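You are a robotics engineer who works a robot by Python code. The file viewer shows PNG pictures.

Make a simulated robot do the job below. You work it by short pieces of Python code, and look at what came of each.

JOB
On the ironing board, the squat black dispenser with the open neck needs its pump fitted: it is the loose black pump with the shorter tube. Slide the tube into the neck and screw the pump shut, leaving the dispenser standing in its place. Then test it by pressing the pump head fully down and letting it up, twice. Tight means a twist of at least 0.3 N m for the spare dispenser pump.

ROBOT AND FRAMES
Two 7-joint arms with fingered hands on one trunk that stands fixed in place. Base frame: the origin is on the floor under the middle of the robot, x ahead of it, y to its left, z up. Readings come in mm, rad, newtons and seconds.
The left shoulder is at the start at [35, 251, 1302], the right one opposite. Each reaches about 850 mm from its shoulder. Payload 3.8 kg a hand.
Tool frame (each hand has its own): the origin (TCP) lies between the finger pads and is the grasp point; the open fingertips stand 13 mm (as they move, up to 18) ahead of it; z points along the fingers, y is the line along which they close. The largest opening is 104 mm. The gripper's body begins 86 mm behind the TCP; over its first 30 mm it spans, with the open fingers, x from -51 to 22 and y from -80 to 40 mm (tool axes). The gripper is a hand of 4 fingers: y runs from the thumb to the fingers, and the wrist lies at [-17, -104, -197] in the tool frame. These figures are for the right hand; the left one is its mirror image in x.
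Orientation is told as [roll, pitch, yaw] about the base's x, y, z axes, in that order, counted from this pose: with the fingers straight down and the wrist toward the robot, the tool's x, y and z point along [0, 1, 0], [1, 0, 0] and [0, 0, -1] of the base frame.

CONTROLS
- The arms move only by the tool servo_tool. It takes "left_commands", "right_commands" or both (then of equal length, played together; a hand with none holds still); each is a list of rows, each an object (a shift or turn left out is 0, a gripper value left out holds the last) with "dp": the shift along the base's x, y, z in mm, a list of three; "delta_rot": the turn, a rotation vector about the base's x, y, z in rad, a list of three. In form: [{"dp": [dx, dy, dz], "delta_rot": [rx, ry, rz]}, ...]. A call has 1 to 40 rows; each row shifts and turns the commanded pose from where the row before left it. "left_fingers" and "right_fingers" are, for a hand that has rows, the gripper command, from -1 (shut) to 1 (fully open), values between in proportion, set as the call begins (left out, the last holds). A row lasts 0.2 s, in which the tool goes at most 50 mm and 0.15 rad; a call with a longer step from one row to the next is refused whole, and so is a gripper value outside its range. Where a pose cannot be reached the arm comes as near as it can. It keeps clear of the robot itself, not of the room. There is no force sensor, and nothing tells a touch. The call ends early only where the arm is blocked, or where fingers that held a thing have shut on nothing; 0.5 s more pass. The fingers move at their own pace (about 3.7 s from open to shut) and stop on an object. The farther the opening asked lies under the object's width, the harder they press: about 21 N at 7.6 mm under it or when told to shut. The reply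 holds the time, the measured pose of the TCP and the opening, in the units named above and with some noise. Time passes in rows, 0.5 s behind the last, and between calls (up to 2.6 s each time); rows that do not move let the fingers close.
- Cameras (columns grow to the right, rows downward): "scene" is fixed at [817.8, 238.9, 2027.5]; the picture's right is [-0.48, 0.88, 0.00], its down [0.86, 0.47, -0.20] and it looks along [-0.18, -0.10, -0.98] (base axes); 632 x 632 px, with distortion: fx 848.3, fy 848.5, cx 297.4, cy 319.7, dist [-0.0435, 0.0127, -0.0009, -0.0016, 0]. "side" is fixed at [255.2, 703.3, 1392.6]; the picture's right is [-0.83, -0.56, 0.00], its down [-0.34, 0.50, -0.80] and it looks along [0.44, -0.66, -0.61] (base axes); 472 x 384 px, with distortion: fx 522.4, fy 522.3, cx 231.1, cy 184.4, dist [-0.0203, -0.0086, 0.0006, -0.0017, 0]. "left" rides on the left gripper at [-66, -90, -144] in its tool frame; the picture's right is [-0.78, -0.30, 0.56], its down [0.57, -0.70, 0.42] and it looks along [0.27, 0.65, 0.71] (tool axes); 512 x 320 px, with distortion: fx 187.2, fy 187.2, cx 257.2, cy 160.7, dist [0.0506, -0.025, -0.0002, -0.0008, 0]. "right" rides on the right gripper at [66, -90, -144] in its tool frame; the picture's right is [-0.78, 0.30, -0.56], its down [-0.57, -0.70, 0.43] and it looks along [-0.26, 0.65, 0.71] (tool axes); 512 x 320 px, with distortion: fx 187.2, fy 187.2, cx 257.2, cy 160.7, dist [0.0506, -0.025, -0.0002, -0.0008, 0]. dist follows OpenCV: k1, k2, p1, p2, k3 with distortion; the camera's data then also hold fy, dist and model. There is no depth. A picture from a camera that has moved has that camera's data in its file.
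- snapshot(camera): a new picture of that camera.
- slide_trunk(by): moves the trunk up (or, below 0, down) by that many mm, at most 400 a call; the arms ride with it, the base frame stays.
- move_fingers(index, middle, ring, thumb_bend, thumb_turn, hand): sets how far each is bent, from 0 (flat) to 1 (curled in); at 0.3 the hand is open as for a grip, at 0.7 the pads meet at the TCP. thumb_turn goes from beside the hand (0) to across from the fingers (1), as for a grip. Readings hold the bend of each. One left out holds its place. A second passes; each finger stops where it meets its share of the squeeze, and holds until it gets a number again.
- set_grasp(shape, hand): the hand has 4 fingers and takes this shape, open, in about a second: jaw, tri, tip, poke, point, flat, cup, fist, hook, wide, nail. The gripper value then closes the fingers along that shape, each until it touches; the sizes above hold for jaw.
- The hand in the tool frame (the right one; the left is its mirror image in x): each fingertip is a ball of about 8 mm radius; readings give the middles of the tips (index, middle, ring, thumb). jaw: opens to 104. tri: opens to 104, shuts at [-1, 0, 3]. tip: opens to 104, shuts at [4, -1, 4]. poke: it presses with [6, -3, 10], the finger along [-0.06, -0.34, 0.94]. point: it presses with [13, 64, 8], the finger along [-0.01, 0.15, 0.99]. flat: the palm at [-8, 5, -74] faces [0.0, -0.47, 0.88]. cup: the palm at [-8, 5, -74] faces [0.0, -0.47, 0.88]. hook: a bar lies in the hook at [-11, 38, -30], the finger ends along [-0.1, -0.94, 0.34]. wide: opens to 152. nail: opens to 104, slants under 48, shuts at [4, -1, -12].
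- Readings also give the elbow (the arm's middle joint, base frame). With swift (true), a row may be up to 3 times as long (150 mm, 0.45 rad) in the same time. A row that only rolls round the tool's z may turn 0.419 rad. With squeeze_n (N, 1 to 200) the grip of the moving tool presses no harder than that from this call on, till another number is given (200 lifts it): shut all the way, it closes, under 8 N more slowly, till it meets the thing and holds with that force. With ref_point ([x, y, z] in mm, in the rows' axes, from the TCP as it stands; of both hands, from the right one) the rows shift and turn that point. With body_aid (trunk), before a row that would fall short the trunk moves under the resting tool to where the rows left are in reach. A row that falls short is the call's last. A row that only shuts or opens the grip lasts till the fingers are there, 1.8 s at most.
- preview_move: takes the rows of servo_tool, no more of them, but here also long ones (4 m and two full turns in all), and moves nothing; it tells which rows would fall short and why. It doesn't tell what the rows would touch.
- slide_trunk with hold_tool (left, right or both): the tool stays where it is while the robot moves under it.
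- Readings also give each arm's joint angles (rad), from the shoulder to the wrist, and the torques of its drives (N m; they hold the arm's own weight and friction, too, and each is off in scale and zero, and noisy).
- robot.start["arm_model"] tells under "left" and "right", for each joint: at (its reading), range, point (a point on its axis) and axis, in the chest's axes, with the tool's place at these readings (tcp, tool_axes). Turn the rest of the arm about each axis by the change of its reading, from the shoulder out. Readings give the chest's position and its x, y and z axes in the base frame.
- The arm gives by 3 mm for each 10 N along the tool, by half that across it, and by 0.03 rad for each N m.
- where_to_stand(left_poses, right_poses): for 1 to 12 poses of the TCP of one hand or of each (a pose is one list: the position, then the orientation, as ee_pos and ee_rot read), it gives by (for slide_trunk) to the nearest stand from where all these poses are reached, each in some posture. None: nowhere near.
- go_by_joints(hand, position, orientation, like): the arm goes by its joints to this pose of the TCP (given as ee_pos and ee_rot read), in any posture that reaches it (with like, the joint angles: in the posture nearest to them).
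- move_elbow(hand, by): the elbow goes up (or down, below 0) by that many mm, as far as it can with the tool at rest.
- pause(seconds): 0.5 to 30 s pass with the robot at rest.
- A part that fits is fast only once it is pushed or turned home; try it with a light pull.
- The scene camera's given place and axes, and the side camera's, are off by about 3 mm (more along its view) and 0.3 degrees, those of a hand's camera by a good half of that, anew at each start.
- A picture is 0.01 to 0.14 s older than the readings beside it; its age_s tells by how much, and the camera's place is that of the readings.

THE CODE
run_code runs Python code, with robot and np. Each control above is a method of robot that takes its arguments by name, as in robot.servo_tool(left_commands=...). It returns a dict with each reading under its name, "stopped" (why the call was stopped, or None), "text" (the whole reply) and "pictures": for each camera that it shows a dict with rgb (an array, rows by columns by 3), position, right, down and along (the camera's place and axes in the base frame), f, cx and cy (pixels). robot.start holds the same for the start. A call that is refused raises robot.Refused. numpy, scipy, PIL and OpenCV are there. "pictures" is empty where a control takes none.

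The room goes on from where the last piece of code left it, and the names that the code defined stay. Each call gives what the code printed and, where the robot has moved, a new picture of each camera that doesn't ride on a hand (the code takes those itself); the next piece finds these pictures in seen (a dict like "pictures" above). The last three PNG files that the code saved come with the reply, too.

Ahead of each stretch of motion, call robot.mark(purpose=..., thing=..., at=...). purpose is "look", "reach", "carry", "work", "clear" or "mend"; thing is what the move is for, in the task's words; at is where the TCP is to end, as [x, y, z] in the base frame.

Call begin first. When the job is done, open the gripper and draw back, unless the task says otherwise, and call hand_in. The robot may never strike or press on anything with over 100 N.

Request:
begin()

```text
The code runs in /workdir/runs/start0.
clock: 0.0
left_ee_pos: [345.5, 365.5, 1049.1]
left_ee_rot: [-0.003, 0.001, -0.002]
left_width: 103.7
left_shape: jaw
left_bend: [0.3, 0.3, 0.3, 0.3, 0.98]
left_fingertips: [[-11.9, 58.2, 2.3], [11.6, 60.2, 4.1], [35.5, 59.0, 0.4], [0.0, -60.3, 1.2]]
left_joint angles: [-0.264, 0.913, 0.398, 2.515, 0.836, -1.525, 0.525]
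left_joint torques: [3.57, 8.36, 7.11, 2.2, -0.43, 0.59, 0.05]
left_elbow: [5.3, 511.4, 1114.3]
right_ee_pos: [587.2, -107.0, 1002.9]
right_ee_rot: [-0.003, 0.0, 0.001]
right_width: 103.8
right_shape: jaw
right_bend: [0.3, 0.3, 0.3, 0.3, 0.98]
right_fingertips: [[11.6, 60.1, 3.2], [-11.1, 60.4, 4.0], [-34.8, 59.5, -0.7], [0.4, -59.9, 0.8]]
right_joint angles: [0.85, 0.281, -0.777, 1.606, 0.316, -1.527, 0.752]
right_joint torques: [15.58, -0.83, 5.92, 5.21, -0.43, 0.65, 0.04]
right_elbow: [278.9, -320.7, 1098.9]
trunk travel left (down, up): [-452.0, 304.0]
chest position: [18.3, 1.3, 1302.3]
chest axes: [[0.9991, -0.0002, -0.0413], [0.0002, 1.0, -0.0009], [0.0413, 0.0009, 0.9991]]
at 0 s; pictures: scene, side
```

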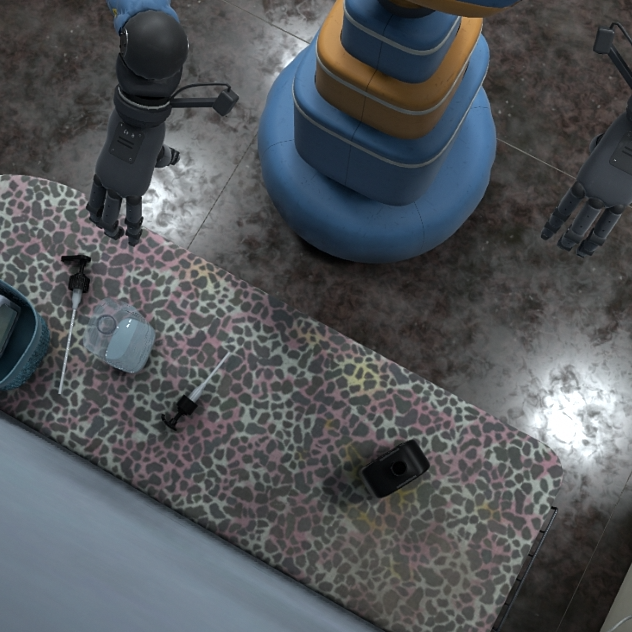

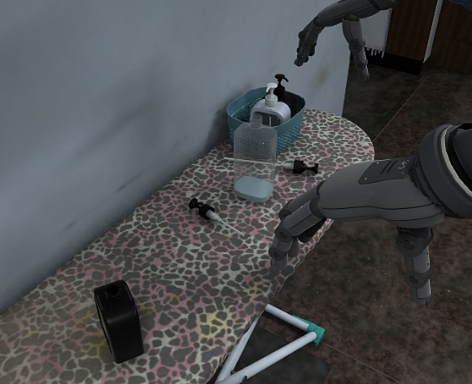

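```python
import numpy as np, cv2
from PIL import Image
S=robot.start
print(S.keys())
for k,v in S['pictures'].items(): print(k,{a:(b if a!='rgb' else b.shape) for a,b in v.items()})
print(S['arm_model'])
def crop(p,box,sc,name,gamma=1.0):
    im=p['rgb'][box[1]:box[3],box[0]:box[2]]
    im=(255*(im/255.)**gamma).astype(np.uint8)
    im=cv2.resize(im,None,fx=sc,fy=sc,interpolation=cv2.INTER_CUBIC)
    Image.fromarray(im).save(name)
crop(S['pictures']['scene'],(30,230,270,460),4,'a.png',0.7)
crop(S['pictures']['scene'],(340,420,460,520),8,'b.png',0.5)
crop(S['pictures']['side'],(70,140,330,384),4,'c.png',0.6)
```

```text
dict_keys(['stopped', 'text', 'clock', 'left_ee_pos', 'left_ee_rot', 'left_width', 'left_shape', 'left_bend', 'left_fingertips', 'left_joint angles', 'left_joint torques', 'left_elbow', 'right_ee_pos', 'right_ee_rot', 'right_width', 'right_shape', 'right_bend', 'right_fingertips', 'right_joint angles', 'right_joint torques', 'right_elbow', 'trunk travel left (down, up)', 'chest position', 'chest axes', 'pictures', 'arm_model'])
scene {'position': array([ 817.8,  238.9, 2027.5]), 'right': array([-0.4837,  0.8752,  0.    ]), 'down': array([ 0.8569,  0.4736, -0.2036]), 'along': array([-0.1782, -0.0985, -0.9791]), 'f': 848.3, 'cx': 297.4, 'cy': 319.7, 'fy': 848.5, 'dist': array([-0.0435,  0.0127, -0.0009, -0.0016,  0.    ]), 'model': 'radial', 'age_s': 0.045, 'rgb': (632, 632, 3)}
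right {'position': array([ 497.2,  -42.7, 1146.2]), 'right': array([ 0.2962, -0.7757,  0.5573]), 'down': array([-0.7027, -0.5722, -0.4228]), 'along': array([ 0.6469, -0.2665, -0.7146]), 'f': 187.2, 'cx': 257.2, 'cy': 160.7, 'fy': 187.2, 'dist': array([ 0.0506, -0.025 , -0.0002, -0.0008,  0.    ]), 'model': 'radial', 'age_s': 0.03, 'rgb': (320, 512, 3)}
left {'position': array([ 256.4,  302.2, 1191.4]), 'right': array([-0.2961, -0.7763, -0.5565]), 'down': array([-0.7019,  0.572 , -0.4245]), 'along': array([ 0.6478,  0.2648, -0.7142]), 'f': 187.2, 'cx': 257.2, 'cy': 160.7, 'fy': 187.2, 'dist': array([ 0.0506, -0.025 , -0.0002, -0.0008,  0.    ]), 'model': 'radial', 'age_s': 0.031, 'rgb': (320, 512, 3)}
side {'position': array([ 255.2,  703.3, 1392.6]), 'right': array([-0.8301, -0.5576,  0.    ]), 'down': array([-0.3377,  0.5027, -0.7958]), 'along': array([ 0.4437, -0.6606, -0.6056]), 'f': 522.4, 'cx': 231.1, 'cy': 184.4, 'fy': 522.3, 'dist': array([-0.0203, -0.0086,  0.0006, -0.0017,  0.    ]), 'model': 'radial', 'age_s': 0.097, 'rgb': (384, 472, 3)}
{'left': {'at': [-0.26337, 0.91316, 0.39863, 2.51502, 0.83601, -1.52489, 0.52604], 'range': [[-1.15192, 2.96706], [-0.40143, 2.56563], [-2.56563, 2.56563], [0.03491, 2.51327], [-2.86234, 2.86234], [-2.00713, 2.00713], [-3.00197, 3.00197]], 'point': [[16.8, 180.4, 0.9], [16.8, 249.5, 1.0], [1.6, 326.1, -56.1], [-5.3, 511.8, -187.4], [81.5, 483.4, -147.4], [222.4, 381.7, -43.7], [257.3, 381.7, -86.2]], 'axis': [[0.0, -1.0, -0.0009], [0.9662, 0.0003, -0.2579], [0.1577, -0.7919, 0.5899], [0.187, -0.5626, -0.8053], [-0.6963, 0.5023, -0.5126], [-0.3888, -0.8644, -0.3189], [-0.6346, 0.0003, 0.7729]], 'slides': [False, False, False, False, False, False, False], 'tcp': [334.9, 364.9, -235.7], 'tool_axes': [[0.0008, 1.0, 0.0003], [0.9991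, -0.0008, 0.0417], [0.0417, 0.0003, -0.9991]]}, 'right': {'at': [0.84963, 0.28152, -0.77632, 1.60518, 0.31503, -1.52769, 0.75136], 'range': [[-1.15192, 2.96706], [-0.40143, 2.56563], [-2.56563, 2.56563], [0.03491, 2.51327], [-2.86234, 2.86234], [-2.00713, 2.00713], [-3.00197, 3.00197]], 'point': [[16.8, -182.8, 0.6], [16.8, -251.8, 0.5], [86.8, -278.7, -60.7], [268.2, -321.3, -191.4], [346.5, -263.9, -168.6], [466.1, -125.9, -81.4], [501.0, -125.9, -123.9]], 'axis': [[0.0, -1.0, -0.0009], [-0.6584, 0.0007, -0.7527], [0.723, -0.2772, -0.6327], [0.3122, -0.686, 0.6573], [0.591, 0.6819, 0.431], [0.5273, -0.7309, 0.4333], [0.6353, 0.0005, -0.7723]], 'slides': [False, False, False, False, False, False, False], 'tcp': [578.8, -109.0, -273.3], 'tool_axes': [[-0.0001, 1.0, 0.0006], [0.9991, 0.0001, 0.0426], [0.0426, 0.0006, -0.9991]]}}
at 0 s; pictures: a.png, b.png, c.png
```

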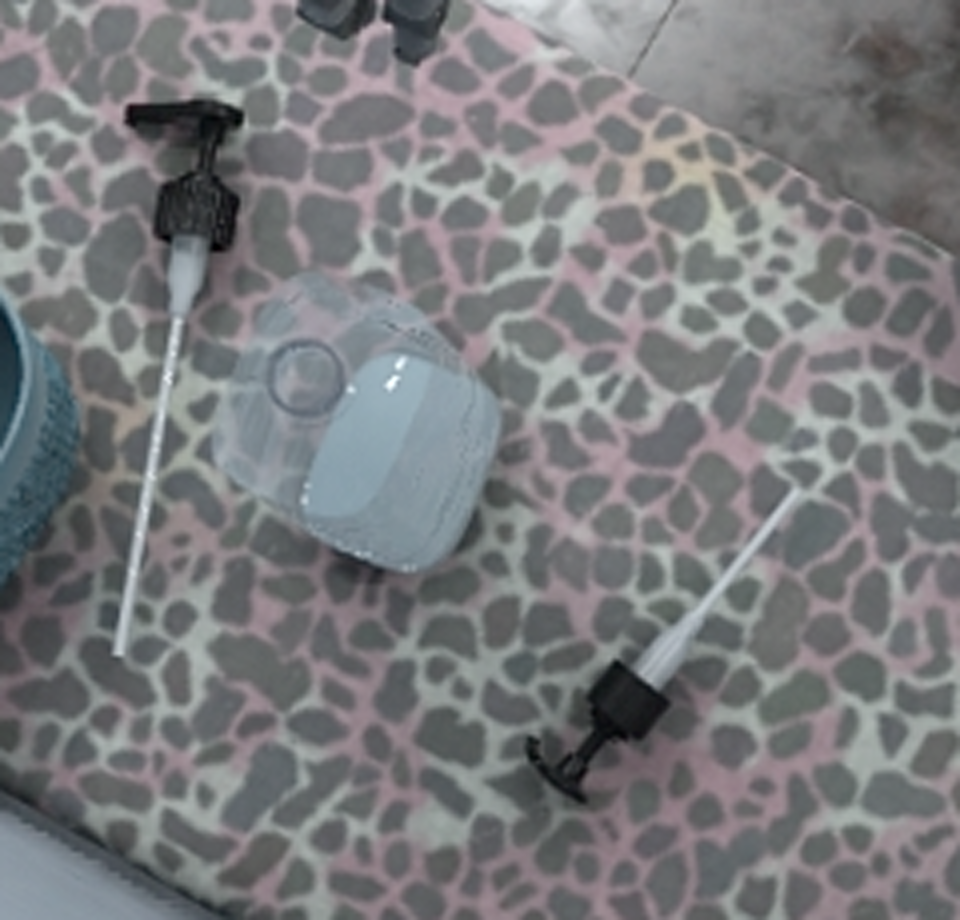

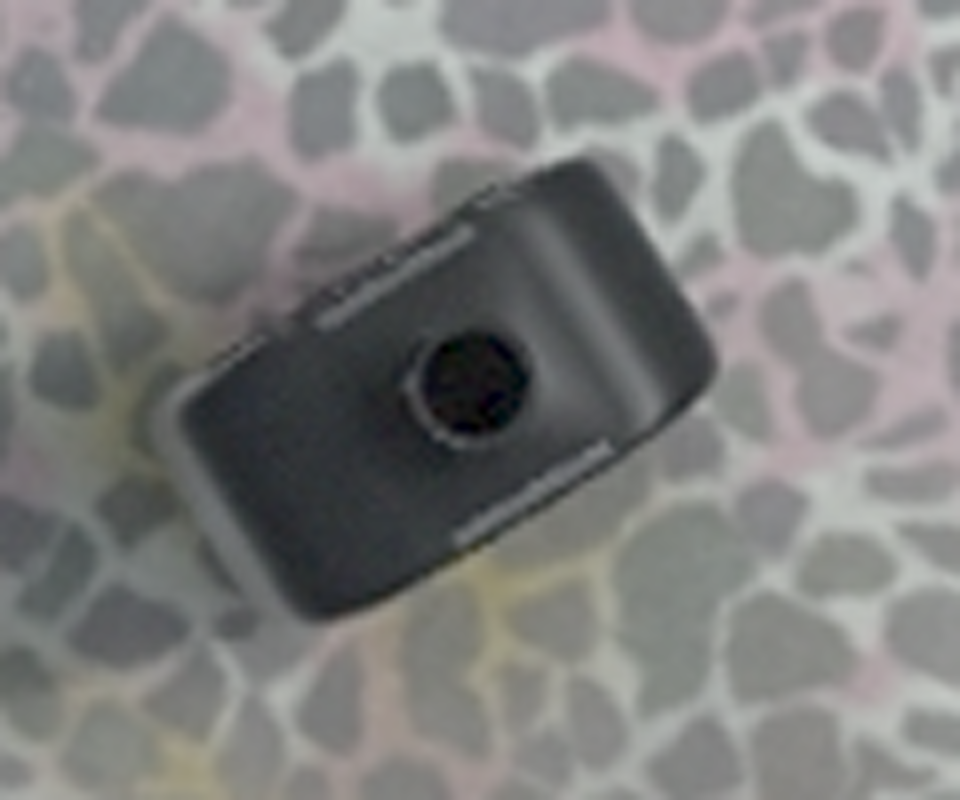

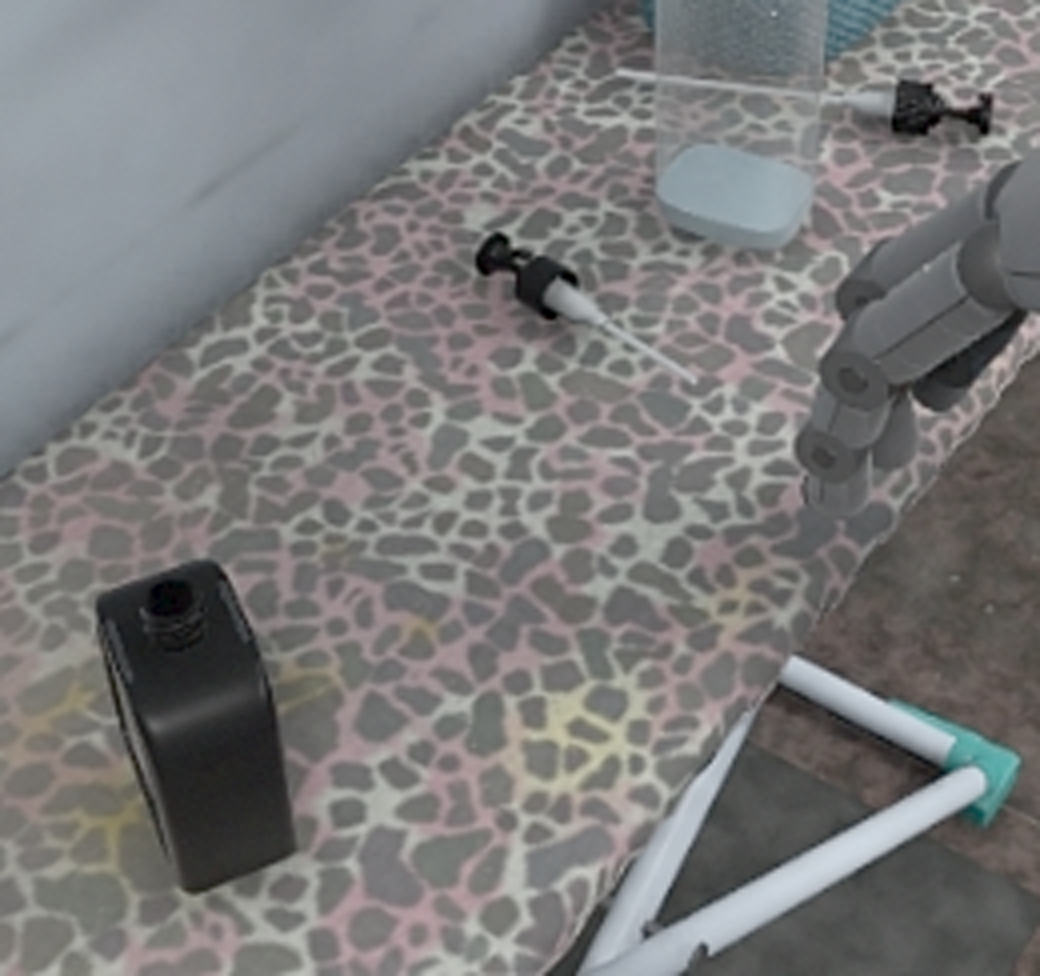

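```python
def ray(p,uv):
    K=np.array([[p['f'],0,p['cx']],[0,p.get('fy',p['f']),p['cy']],[0,0,1.]])
    n=cv2.undistortPoints(np.array([[uv]],float),K,np.array(p['dist'],float))[0,0]
    d=n[0]*np.array(p['right'])+n[1]*np.array(p['down'])+np.array(p['along'])
    return np.array(p['position'],float),d/np.linalg.norm(d)
def proj(p,X):
    X=np.atleast_2d(np.array(X,float))
    R=np.array([p['right'],p['down'],p['along']],float)
    Xc=(X-p['position'])@R.T
    K=np.array([[p['f'],0,p['cx']],[0,p.get('fy',p['f']),p['cy']],[0,0,1.]])
    uv,_=cv2.projectPoints(Xc,np.zeros(3),np.zeros(3),K,np.array(p['dist'],float))
    return uv[:,0]
def tri(*obs):
    A=np.zeros((3,3));b=np.zeros(3);rs=[]
    for p,uv in obs:
        o,d=ray(p,uv);M=np.eye(3)-np.outer(d,d);A+=M;b+=M@o;rs.append((o,M))
    X=np.linalg.solve(A,b)
    return X.round(1),[round(float(np.linalg.norm(M@(X-o))),1) for o,M in rs]
def onz(p,uv,z):
    o,d=ray(p,uv);return (o+d*(z-o[2])/d[2]).round(1)
sc=S['pictures']['scene'];sd=S['pictures']['side']
def U(x,y,box,s): return ((x+.5)/s-.5+box[0],(y+.5)/s-.5+box[1])
A=lambda x,y:U(x,y,(30,230),4);B=lambda x,y:U(x,y,(340,420),8);C=lambda x,y:U(x,y,(70,140),4)
print('neck',tri((sc,B(476,382)),(sd,C(171,597))))
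print('tip',tri((sc,A(798,490)),(sd,C(696,381))))
print('collar',tri((sc,A(628,701)),(sd,C(547,287))))
print('head',tri((sc,A(563,782)),(sd,C(492,254))))
print('long tip',tri((sc,A(120,656)),(sd,C(617,73))))
print('long collar',tri((sc,A(196,216)),(sd,C(914,107))))
crop(sc,(150,340,240,440),10,'a.png',0.6)
crop(sd,(175,185,255,245),12,'b.png',0.6)
im=np.vstack([S['pictures']['left']['rgb'],S['pictures']['right']['rgb']])
Image.fromarray(cv2.resize(im,None,fx=2,fy=2,interpolation=cv2.INTER_CUBIC)).save('c.png')
```

```text
neck (array([711.6, 350.9, 772.9]), [1.9, 1.9])
tip (array([672.3,  31.9, 662.1]), [2.5, 2.5])
collar (array([779.8,  14.6, 662.1]), [2.0, 2.0])
head (array([820.9,   8.7, 662.6]), [2.5, 2.5])
long tip (array([ 863.9, -174.5,  662.8]), [2.0, 2.0])
long collar (array([ 693.6, -244. ,  663.6]), [2.3, 2.3])
at 0 s; pictures: a.png, b.png, c.png
```

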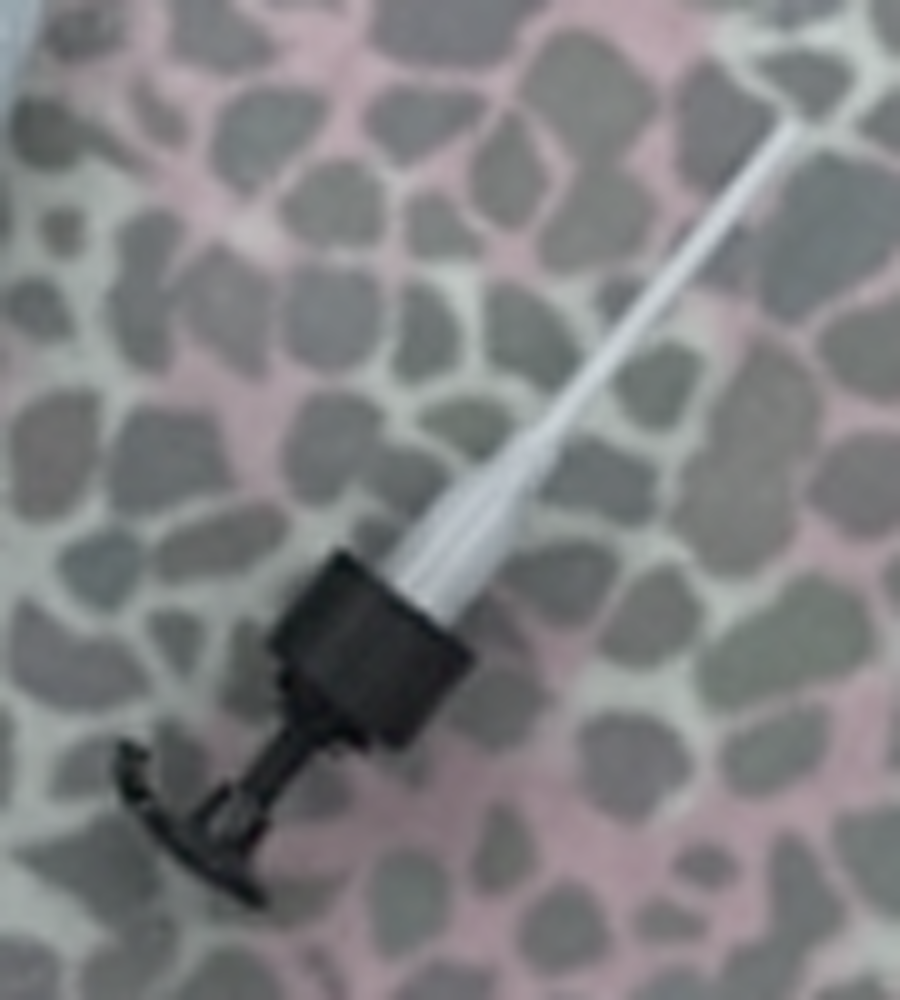

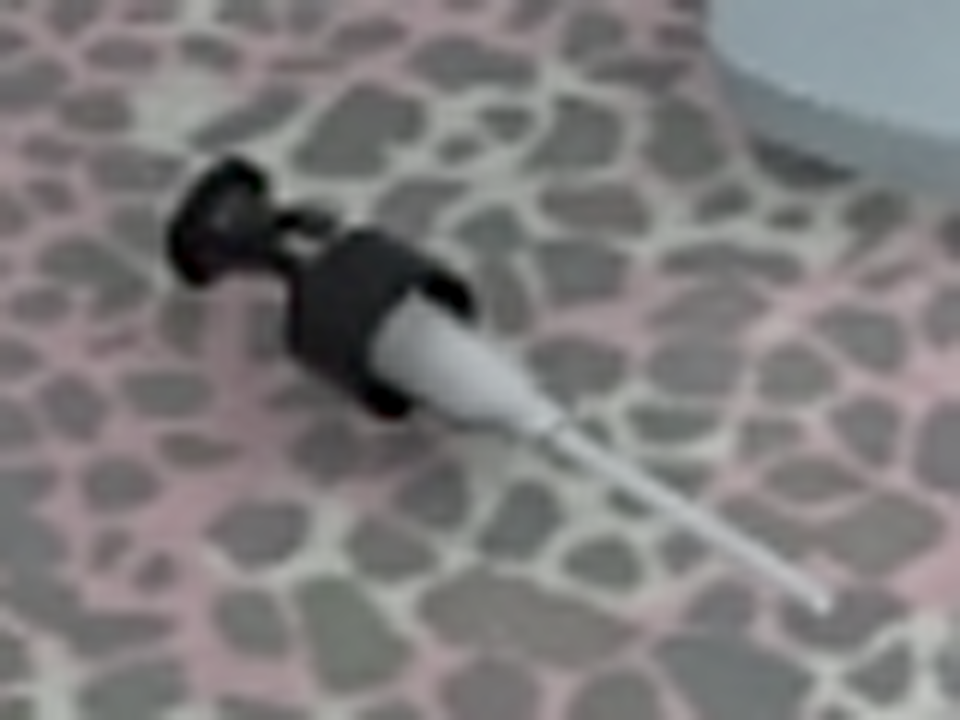

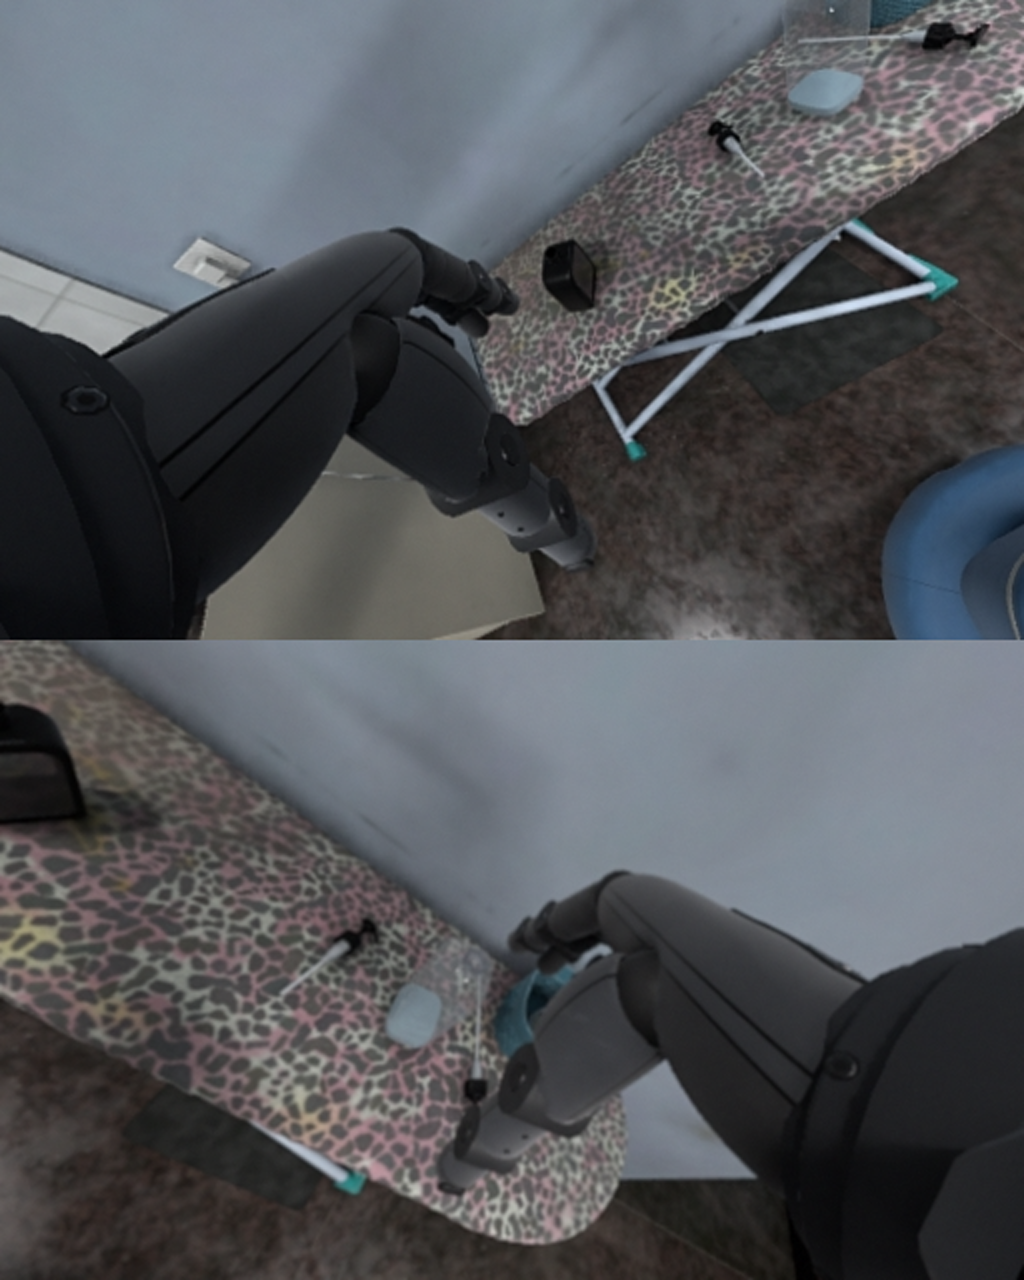

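```python
from scipy.spatial.transform import Rotation as Rot
R0=np.array([[0,1,0],[1,0,0],[0,0,-1.]]).T
def rpy2R(r): return Rot.from_euler('xyz',r).as_matrix()@R0
def R2rpy(R): return Rot.from_matrix(R@R0.T).as_euler('xyz')
def pose(p,R): return [float(x) for x in p]+[float(x) for x in R2rpy(R)]
def Rz(a): return Rot.from_euler('z',a,degrees=True).as_matrix()
def Ry(a): return Rot.from_euler('y',a,degrees=True).as_matrix()
def Rx(a): return Rot.from_euler('x',a,degrees=True).as_matrix()
def wts(**k):
    try:
        r=robot.where_to_stand(**k); return r['text'] if isinstance(r,dict) else r
    except robot.Refused as e: return 'REF '+str(e)
print(wts(right_poses=[pose([712,351,790],Rz(42)@R0)]))
print(wts(right_poses=[pose([712,351,700],Rz(50)@Ry(-50)@R0)]))
print(wts(right_poses=[pose([780,15,662],Rz(81)@R0)]))
print(wts(left_poses=[pose([780,15,662],Rz(81)@R0)]))
print(wts(left_poses=[pose([780,15,662],Rz(-99)@R0)]))
print(wts(left_poses=[pose([712,351,780],Rz(0)@R0)]))
print([m for m in dir(robot) if not m.startswith('_')])
for uv in [(0,412),(200,530),(380,630),(100,205),(300,315),(540,440),(560,480),(500,620)]: print(uv,onz(sc,uv,650))
```

```text
by: None
by: None
by: None
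by: None
by: None
by: -300.0
['Refused', 'start']
(0, 412) [ 935.9 -249.1  650. ]
(200, 530) [939. 130. 650.]
(380, 630) [935.4 450.6 650. ]
(100, 205) [ 555.1 -291.8  650. ]
(300, 315) [558.  100.2 650. ]
(540, 440) [551.2 540.7 650. ]
(560, 480) [593.2 597.1 650. ]
(500, 620) [832.6 608.1 650. ]
at 0 s; pictures: scene, side
```

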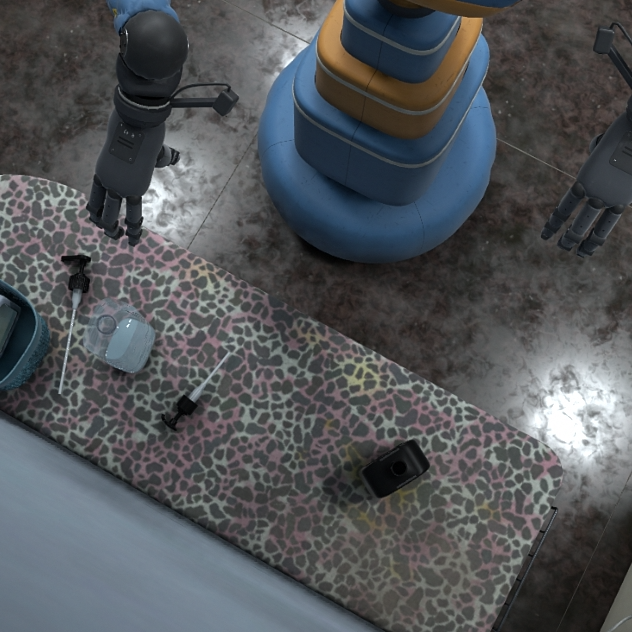

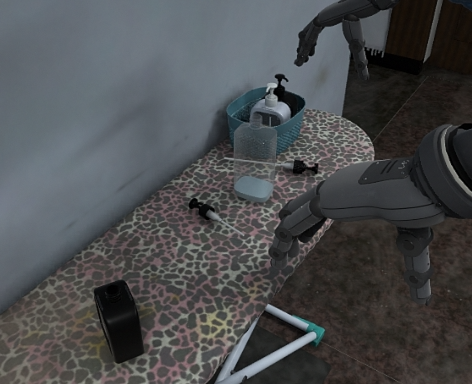

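```python
import time
t=time.time()
for hand in ['right','left']:
    for yaw in [-60,-30,-9,20,50]:
        for tilt in [0,30,60]:
            print(hand,'pump yaw',yaw,'tilt',tilt,wts(**{hand+'_poses':[pose([780,15,662],Rz(yaw)@Ry(-tilt)@R0)]}))
print(time.time()-t)
for p in [(712,351,700),(690,330,720),(680,300,720),(650,280,720),(620,250,720),(600,200,720)]:
    for tilt in [30,45,60]:
        print(p,tilt,wts(right_poses=[pose(p,Rz(42)@Ry(-tilt)@R0)]))
```

```text
right pump yaw -60 tilt 0 by: None
right pump yaw -60 tilt 30 by: None
right pump yaw -60 tilt 60 by: None
right pump yaw -30 tilt 0 by: None
right pump yaw -30 tilt 30 by: -400.0
right pump yaw -30 tilt 60 by: -400.0
right pump yaw -9 tilt 0 by: -400.0
right pump yaw -9 tilt 30 by: -400.0
right pump yaw -9 tilt 60 by: -400.0
right pump yaw 20 tilt 0 by: -400.0
right pump yaw 20 tilt 30 by: -400.0
right pump yaw 20 tilt 60 by: -400.0
right pump yaw 50 tilt 0 by: -400.0
right pump yaw 50 tilt 30 by: -400.0
right pump yaw 50 tilt 60 by: -400.0
left pump yaw -60 tilt 0 by: -400.0
left pump yaw -60 tilt 30 by: -400.0
left pump yaw -60 tilt 60 by: -400.0
left pump yaw -30 tilt 0 by: -400.0
left pump yaw -30 tilt 30 by: -400.0
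left pump yaw -30 tilt 60 by: -400.0
left pump yaw -9 tilt 0 by: -400.0
left pump yaw -9 tilt 30 by: -400.0
left pump yaw -9 tilt 60 by: -400.0
left pump yaw 20 tilt 0 by: -400.0
left pump yaw 20 tilt 30 by: -400.0
left pump yaw 20 tilt 60 by: -400.0
left pump yaw 50 tilt 0 by: None
left pump yaw 50 tilt 30 by: None
left pump yaw 50 tilt 60 by: None
4.106149673461914
(712, 351, 700) 30 by: None
(712, 351, 700) 45 by: None
(712, 351, 700) 60 by: None
(690, 330, 720) 30 by: None
(690, 330, 720) 45 by: -400.0
(690, 330, 720) 60 by: -400.0
(680, 300, 720) 30 by: -400.0
(680, 300, 720) 45 by: -400.0
(680, 300, 720) 60 by: -400.0
(650, 280, 720) 30 by: -400.0
(650, 280, 720) 45 by: -400.0
(650, 280, 720) 60 by: -400.0
(620, 250, 720) 30 by: -400.0
(620, 250, 720) 45 by: -400.0
(620, 250, 720) 60 by: -400.0
(600, 200, 720) 30 by: -300.0
(600, 200, 720) 45 by: -300.0
(600, 200, 720) 60 by: -400.0
at 0 s; pictures: scene, side
```

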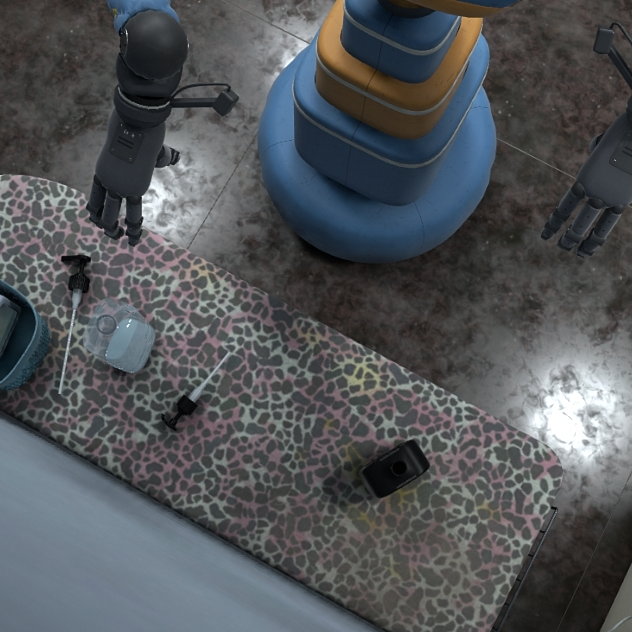

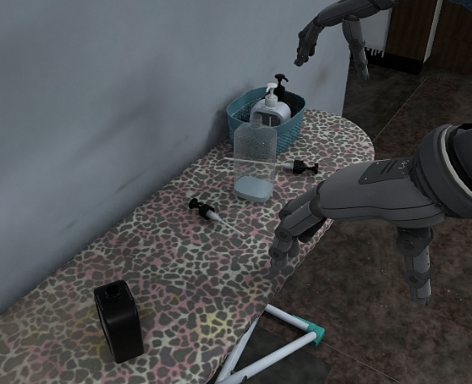

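```python
AM=S['arm_model']
def fk_all(hand,q):
    m=AM[hand];R=np.eye(3);t=np.zeros(3);P=[];Ax=[]
    for i in range(7):
        a=np.array(m['axis'][i]);a/=np.linalg.norm(a);p=np.array(m['point'][i])
        P.append(R@p+t);Ax.append(R@a)
        Ri=cv2.Rodrigues(a*(q[i]-m['at'][i]))[0]
        t=R@(p-Ri@p)+t;R=R@Ri
    return R@np.array(m['tcp'])+t,R@np.array(m['tool_axes']).T,np.array(P),np.array(Ax)
def chest(r): return np.array(r['chest position']),np.array(r['chest axes']).T
cp,cR=chest(S)
for h in ['left','right']:
    p,R,P,Ax=fk_all(h,S[h+'_joint angles']);print(cR@p+cp,S[h+'_ee_pos'],(P@cR.T+cp).round(0))
    print('tool frame',((P-p)@R).round(0)[4:],(Ax@R).round(2)[6])
    p,R,P,Ax=fk_all(h,[0,0,0,0.035,0,0,0]);print(p.round(),P.round(),Ax.round(2),R.round(2))
def rows_to(p0,Ra,p1,Rb,n):
    rv=Rot.from_matrix(Rb@Ra.T).as_rotvec()
    return [{'dp':list(map(float,(np.array(p1)-p0)/n)),'delta_rot':list(map(float,rv/n))} for _ in range(n)]
r=robot.preview_move(right_commands=rows_to(np.array(S['right_ee_pos']),rpy2R(S['right_ee_rot']),[712,351,720],Rz(42)@Ry(-55)@R0,1))
print(r)
```

```text
[ 342.9627022   365.81121716 1052.24996306] [345.5, 365.5, 1049.1] [[  35.  182. 1302.]
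 [  35.  251. 1302.]
 [  18.  327. 1246.]
 [   5.  513. 1115.]
 [  94.  484. 1151.]
 [ 239.  383. 1249.]
 [ 272.  383. 1205.]]
tool frame [[ 118. -250.  -99.]
 [  17. -104. -197.]
 [  17.  -71. -153.]] [ 0.  -0.6 -0.8]
[   2.  233. -841.] [[  17.  180.    1.]
 [  17.  250.    1.]
 [  17.  250.  -96.]
 [  47.  250. -321.]
 [  21.  250. -418.]
 [  29.  250. -620.]
 [  31.  250. -675.]] [[ 0.   -1.   -0.  ]
 [ 1.    0.    0.  ]
 [-0.   -0.    1.  ]
 [ 0.   -1.   -0.  ]
 [-0.04 -0.    1.  ]
 [ 0.   -1.   -0.  ]
 [-0.04 -0.    1.  ]] [[-0.    0.82 -0.57]
 [ 1.    0.    0.  ]
 [ 0.   -0.57 -0.82]]
[ 585.1125545  -107.16962774 1005.7606374 ] [587.2, -107.0, 1002.9] [[  35. -182. 1302.]
 [  35. -251. 1302.]
 [ 102. -277. 1238.]
 [ 278. -320. 1100.]
 [ 357. -263. 1120.]
 [ 480. -124. 1202.]
 [ 513. -124. 1158.]]
tool frame [[-155. -228. -115.]
 [ -17. -104. -197.]
 [ -17.  -71. -153.]] [-0.   0.6  0.8]
[   2. -234. -841.] [[  17. -183.    1.]
 [  17. -252.    1.]
 [  17. -252.  -96.]
 [  47. -252. -322.]
 [  21. -251. -418.]
 [  29. -251. -620.]
 [  31. -251. -675.]] [[ 0.   -1.   -0.  ]
 [-1.    0.   -0.  ]
 [ 0.    0.   -1.  ]
 [ 0.   -1.   -0.  ]
 [ 0.04  0.   -1.  ]
 [ 0.   -1.   -0.  ]
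 [ 0.04  0.   -1.  ]] [[ 0.    0.82 -0.57]
 [ 1.    0.    0.  ]
 [ 0.   -0.57 -0.82]]
{'stopped': None, 'text': 'right hand would fall short: row 1 (row 1: joint 2 at its end (1 is at the shoulder); short by 271.0 mm and 0.576 rad; the last pose is in reach with the trunk moved by -450.0 mm; with body_aid the robot looks for a place from which the rows are in reach)\nright fingertips at the last pose, as now bent (base frame): [[730.0, 383.0, 768.0], [746.0, 367.0, 768.0], [760.0, 347.0, 769.0], [686.0, 327.0, 671.0]]', 'right hand would fall short': 'row 1 (row 1: joint 2 at its end (1 is at the shoulder); short by 271.0 mm and 0.576 rad; the last pose is in reach with the trunk moved by -450.0 mm; with body_aid the robot looks for a place from which the rows are in reach)', 'right fingertips at the last pose, as now bent (base frame)': [[730.0, 383.0, 768.0], [746.0, 367.0, 768.0], [760.0, 347.0, 769.0], [686.0, 327.0, 671.0]], 'pictures': {}}
at 0 s; pictures: scene, side
```

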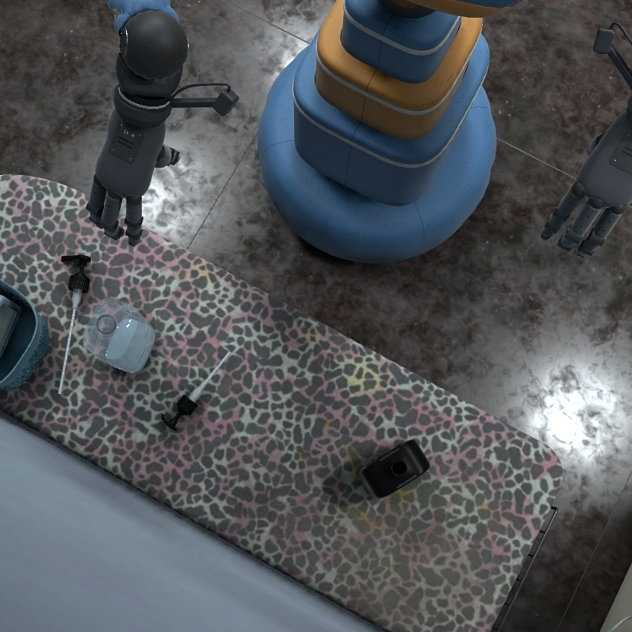

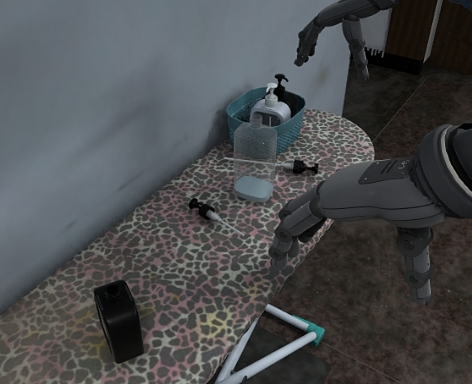

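```python
import re
def pv_reach(h,p,R):
    r=robot.preview_move(**{h+'_commands':rows_to(np.array(S[h+'_ee_pos']),rpy2R(S[h+'_ee_rot']),p,R,1)})
    m=re.search(r'trunk moved by (-?[\d.]+)',r['text'])
    return float(m.group(1)) if m else (0 if 'short' not in r['text'] else None)
W={'left':np.array([17,-104,-197.]),'right':np.array([-17,-104,-197.])}
t=time.time();pts=[];pts4=[]
for wz,tilt in [(500,25),(700,45),(900,55),(1100,70)]:
    R=Ry(-tilt)@R0
    lo,hi=500,1000
    for i in range(8):
        mid=(lo+hi)/2
        v=pv_reach('left',np.array([mid,251,wz])-R@W['left'],R)
        if v is None: hi=mid
        else: lo=mid;last=v
    print('pv',wz,lo,last)
    lo,hi=500,1000
    for i in range(8):
        mid=(lo+hi)/2
        v=wts(left_poses=[pose(np.array([mid,251,wz])-R@W['left'],R)])
        if 'None' in v: hi=mid
        else: lo=mid;last=v
    print('wts',wz,lo,last,time.time()-t)
```

```text
pv 500 718.75 -450.0
wts 500 609.375 by: -400.0 9.028002500534058
pv 700 802.734375 -450.0
wts 700 728.515625 by: -400.0 17.66706657409668
pv 900 816.40625 -450.0
wts 900 759.765625 by: -400.0 25.763816356658936
pv 1100 763.671875 -450.0
wts 1100 724.609375 by: -400.0 34.526169538497925
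at 0 s; pictures: scene, side
```

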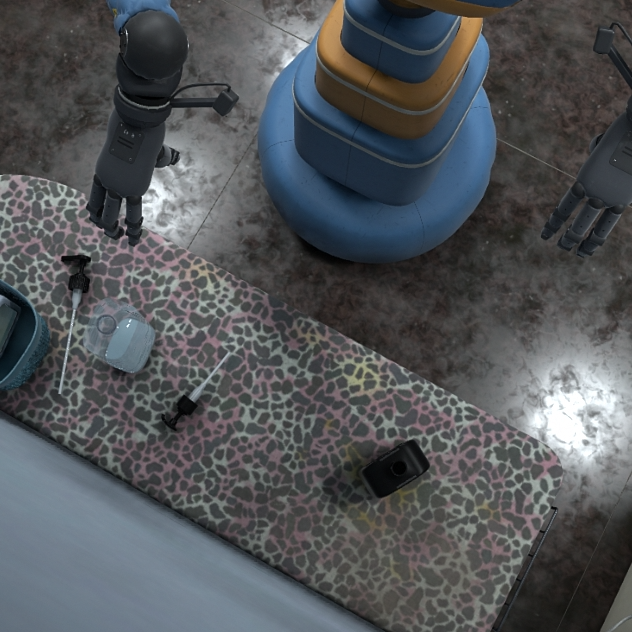

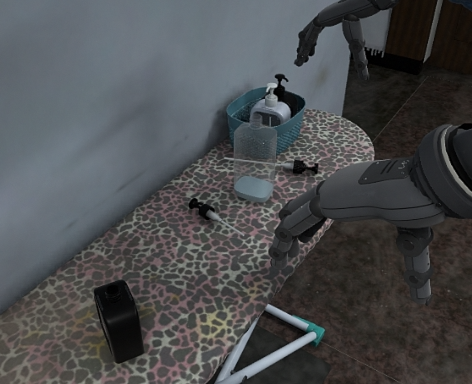

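```python
def snap(c,n=1):
    ps=[robot.snapshot(camera=c) for _ in range(n)]
    global last_read; last_read=ps[-1]
    ps=[r['pictures'][c] for r in ps]
    p=dict(ps[0]);p['rgb']=np.mean([q['rgb'] for q in ps],0).round().astype(np.uint8)
    for k in ['position','right','down','along']: p[k]=np.mean([q[k] for q in ps],0)
    return p
sc0=snap('scene',4);sd0=snap('side',4);l0=snap('left',2);r0=snap('right',2)
print(last_read.keys(),last_read['text'])
def ortho(p,z,x0=560,x1=930,y0=-100,y1=580,s=1.0):
    xs=np.arange(x0,x1,s);ys=np.arange(y0,y1,s)
    X,Y=np.meshgrid(xs,ys,indexing='ij')
    P=np.c_[X.ravel(),Y.ravel(),np.full(X.size,z)]
    uv=projn(p,P).reshape(X.shape+(2,)).astype(np.float32)
    return cv2.remap(p['rgb'],uv[...,0],uv[...,1],cv2.INTER_CUBIC)
def projn(p,X):
    X=np.atleast_2d(np.array(X,float));R=np.array([p['right'],p['down'],p['along']],float)
    c=(X-p['position'])@R.T;x=c[:,0]/c[:,2];y=c[:,1]/c[:,2];k1,k2,p1,p2,k3=p['dist'];r2=x*x+y*y
    f=1+k1*r2+k2*r2*r2
    u=p['f']*(x*f+2*p1*x*y+p2*(r2+2*x*x))+p['cx'];v=p['fy']*(y*f+p1*(r2+2*y*y)+2*p2*x*y)+p['cy']
    bad=(c[:,2]<=0)|(r2>3.2);u[bad]=-999;v[bad]=-999
    return np.c_[u,v]
O=[ortho(p,650) for p in (sc0,sd0,l0,r0)]
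Image.fromarray(np.vstack([np.hstack(O[:2]),np.hstack(O[2:])])).save('a.png')
crop(sd0,(80,270,160,370),10,'b.png',0.45)
crop(sc0,(350,428,440,508),11,'c.png',0.45)
```

```text
dict_keys(['stopped', 'text', 'taken', 'pictures']) taken
at 0 s; pictures: a.png, b.png, c.png
```

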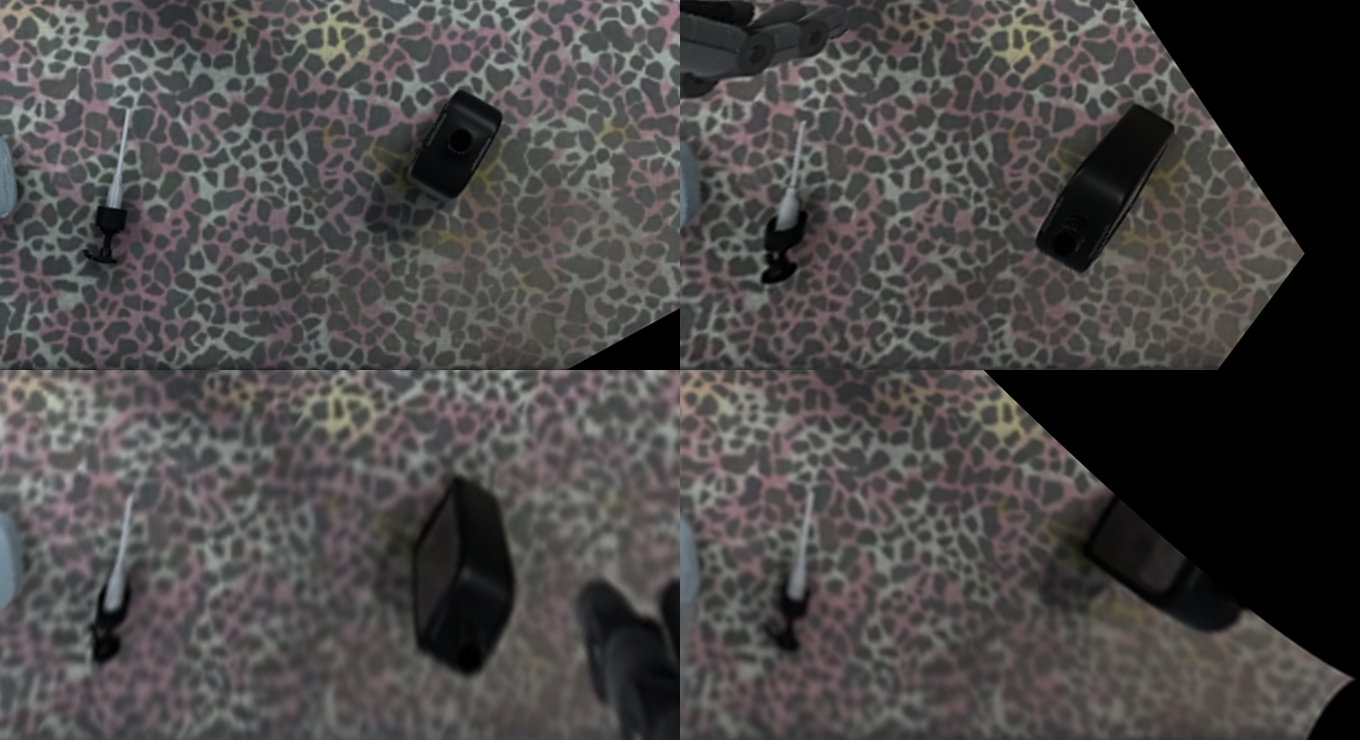

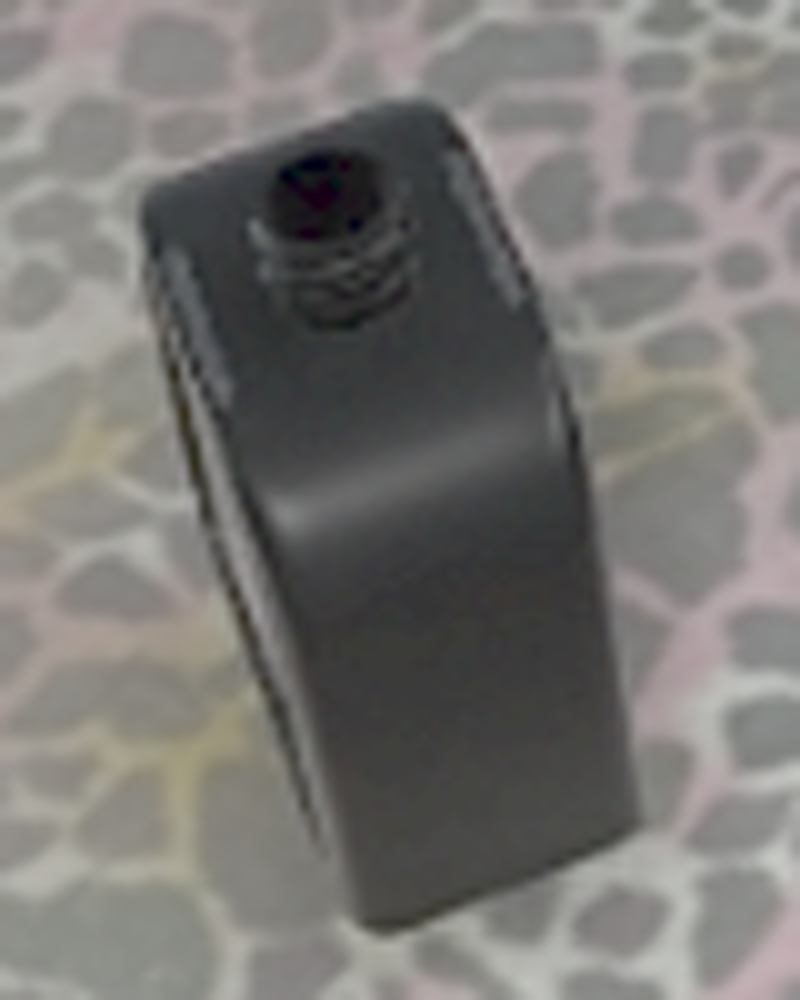

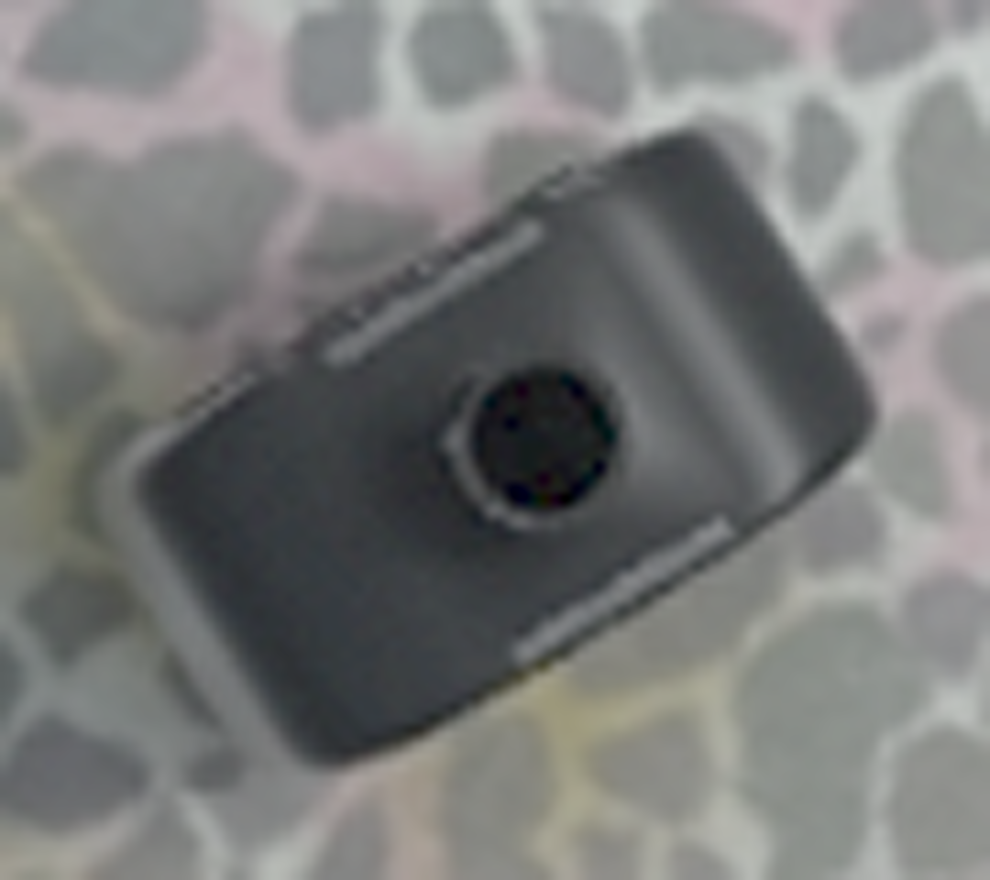

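```python
from scipy.optimize import least_squares
def gray(im): return cv2.cvtColor(im,cv2.COLOR_RGB2GRAY).astype(np.float32)
X0,X1,Y0,Y1=560,930,-300,600
Oref=gray(ortho(sc0,650,X0,X1,Y0,Y1))
def matches(p,z=650,hw=18,sr=14,step=20,thr=0.8):
    O=gray(ortho(p,z,X0,X1,Y0,Y1));out=[]
    for i in range(hw+sr,O.shape[0]-hw-sr,step):
        for j in range(hw+sr,O.shape[1]-hw-sr,step):
            T=O[i-hw:i+hw+1,j-hw:j+hw+1]
            if T.min()<15 or T.std()<5: continue
            if Oref[i-hw:i+hw+1,j-hw:j+hw+1].min()<25: continue
            m=cv2.matchTemplate(Oref[i-hw-sr:i+hw+sr+1,j-hw-sr:j+hw+sr+1],T,cv2.TM_CCOEFF_NORMED)
            a,b=np.unravel_index(m.argmax(),m.shape)
            if m[a,b]<thr or a in(0,2*sr) or b in(0,2*sr): continue
            da=.5*(m[a-1,b]-m[a+1,b])/(m[a-1,b]-2*m[a,b]+m[a+1,b]);db=.5*(m[a,b-1]-m[a,b+1])/(m[a,b-1]-2*m[a,b]+m[a,b+1])
            out.append(np.r_[projn(sc0,[X0+i+a+da-sr,Y0+j+b+db-sr,650])[0],projn(p,[X0+i,Y0+j,z])[0]])
    return np.array(out)
def adj(p,d):
    q=dict(p);R=np.array([p['right'],p['down'],p['along']],float).T
    u,_,vt=np.linalg.svd(R);R=u@vt
    q['position']=p['position']+R@d[:3];R=R@cv2.Rodrigues(np.array(d[3:6])*1e-3)[0]
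    q['right'],q['down'],q['along']=R.T;return q
def und(p,uv):
    K=np.array([[p['f'],0,p['cx']],[0,p['fy'],p['cy']],[0,0,1.]])
    n=cv2.undistortPoints(np.array(uv,float)[:,None],K,np.array(p['dist'],float))[:,0]
    return np.c_[n,np.ones(len(n))]
VIEWS=[]
def addview(name,p,**k):
    m=matches(p,**k);print(name,len(m));VIEWS.append((name,p,m,und(sc0,m[:,:2])))
idx={'scene':0,'side':1,'left':2,'right':3}
def bundle():
    global CAL,ZB,PV
    def res(x):
        z=650+x[0];c=x[1:25].reshape(4,6);e=x[25:].reshape(-1,6)
        s=adj(sc0,c[0]);Rs=np.array([s['right'],s['down'],s['along']]);r=[]
        for k,(n,p,m,nn) in enumerate(VIEWS):
            d=nn@Rs;X=s['position']+d*((z-s['position'][2])/d[:,2])[:,None]
            rr=(projn(adj(p,c[idx[n]]+e[k]),X)-m[:,2:]).ravel()/0.3
            r.append(rr/(1+rr**2/4)**.25)
            r.append(e[k]/(np.array([.3,.3,.3,1.5,1.5,1.5]) if n in('left','right') else 1e-2))
        r+= [c[0]/[3,3,5,4,4,4],c[1]/[3,3,5,4,4,4],c[2]/[1.5,1.5,2,2.5,2.5,2.5],c[3]/[1.5,1.5,2,2.5,2.5,2.5]]
        return np.concatenate(r)
    o=least_squares(res,np.zeros(25+6*len(VIEWS)))
    cov=np.linalg.inv(o.jac.T@o.jac)
    ZB=650+o.x[0];CAL={n:o.x[1+6*i:7+6*i] for n,i in idx.items()}
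    PV=[adj(p,CAL[n]+o.x[25+6*k:31+6*k]) for k,(n,p,m,nn) in enumerate(VIEWS)]
    print('z',ZB,'+-',cov[0,0]**.5,'rms',np.sqrt(np.mean(o.fun**2)));print({k:v.round(1) for k,v in CAL.items()})
addview('side',sd0);addview('left',l0,thr=.7);addview('right',r0,thr=.7);bundle()
scc=adj(sc0,CAL['scene']);sdc=adj(sd0,CAL['side'])
B2=lambda x,y:U(x,y,(350,428),11);C2=lambda x,y:U(x,y,(80,270),10)
A3=lambda x,y:U(x,y,(150,340),10);C3=lambda x,y:U(x,y,(175,185),12)
def meas():
    global scc,sdc
    scc=adj(sc0,CAL['scene']);sdc=adj(sd0,CAL['side'])
    print('neck',tri((scc,B2(544,438)),(sdc,C2(327,195))))
    print('tip',tri((scc,A3(795,124)),(sdc,C3(829,607))))
    print('collar',tri((scc,A3(371,651)),(sdc,C3(378,322))))
    print('head',tri((scc,A3(207,868)),(sdc,C3(220,220))))
meas()
print('shoulder line ends',tri((scc,B2(330,362)),(sdc,C2(453,152))),tri((scc,B2(540,226)),(sdc,C2(517,302))),tri((scc,B2(518,657)),(sdc,C2(175,250))),tri((scc,B2(727,522)),(sdc,C2(228,402))))
print('bottom corners',onz(sdc,C2(375,937),ZB),onz(sdc,C2(642,828),ZB))
print('outline',[onz(scc,B2(*u),735) for u in [(700,120),(890,415),(315,790),(125,480),(425,255),(640,610)]])
print('collar corners',[onz(scc,A3(*u),ZB+13.5) for u in [(342,547),(476,657),(399,752),(266,644)]])
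print('nozzle',tri((scc,A3(127,748)),(sdc,C3(330,228))))
print('head',[onz(scc,A3(*u),ZB+13.5) for u in [(265,905),(200,872),(245,815),(308,727),(385,570),(455,625),(540,435),(480,505)]])
```

```text
side 335
left 463
right 378
z 638.2875769927673 +- 2.2973893120089564 rms 0.5959825021265133
{'scene': array([ 1.4,  3.7, -2. , -3.9, -3.1,  0.1]), 'side': array([ 0.7,  0.6, -3.1, -1.4, -2.9,  0.2]), 'left': array([ 1.4, -0.5,  2.7, -0.2,  3.1,  0.8]), 'right': array([ 0.5,  0.2, -3.5,  0. ,  1.1, -0.9])}
neck (array([718.7, 352. , 764.8]), [0.2, 0.2])
tip (array([678.9,  30.4, 652.8]), [0.1, 0.1])
collar (array([787.5,  13.5, 654.1]), [0.1, 0.1])
head (array([829.9,   7.3, 654.2]), [1.1, 1.1])
shoulder line ends (array([722.1, 323.3, 746. ]), [0.3, 0.3]) (array([692.2, 340.2, 745.2]), [0.0, 0.0]) (array([744.6, 363.9, 746.3]), [0.5, 0.5]) (array([715.2, 380.8, 746.2]), [0.0, 0.0])
bottom corners [692.1 393.1 638.3] [669.6 352.6 638.3]
outline [array([667.7, 353.5, 735. ]), array([690.7, 395. , 735. ]), array([773.3, 349.5, 735. ]), array([749.1, 307.2, 735. ]), array([702.3, 328.9, 735. ]), array([730.6, 377.1, 735. ])]
collar corners [array([7.751e+02, 4.000e-01, 6.518e+02]), array([780. ,  28.5, 651.8]), array([799.4,  25.4, 651.8]), array([794.7,  -2.4, 651.8])]
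nozzle (array([820.3, -15.4, 641.5]), [0.1, 0.1])
head [array([831.2,  18.9, 651.8]), array([831.8,   7. , 651.8]), array([820.3,   8.7, 651.8]), array([803.1,  10.4, 651.8]), array([774.9,   8.4, 651.8]), array([777.2,  22.9, 651.8]), array([743.6,  19.4, 651.8]), array([758.3,  16.6, 651.8])]
at 0 s; pictures: none, as the robot has not moved
```

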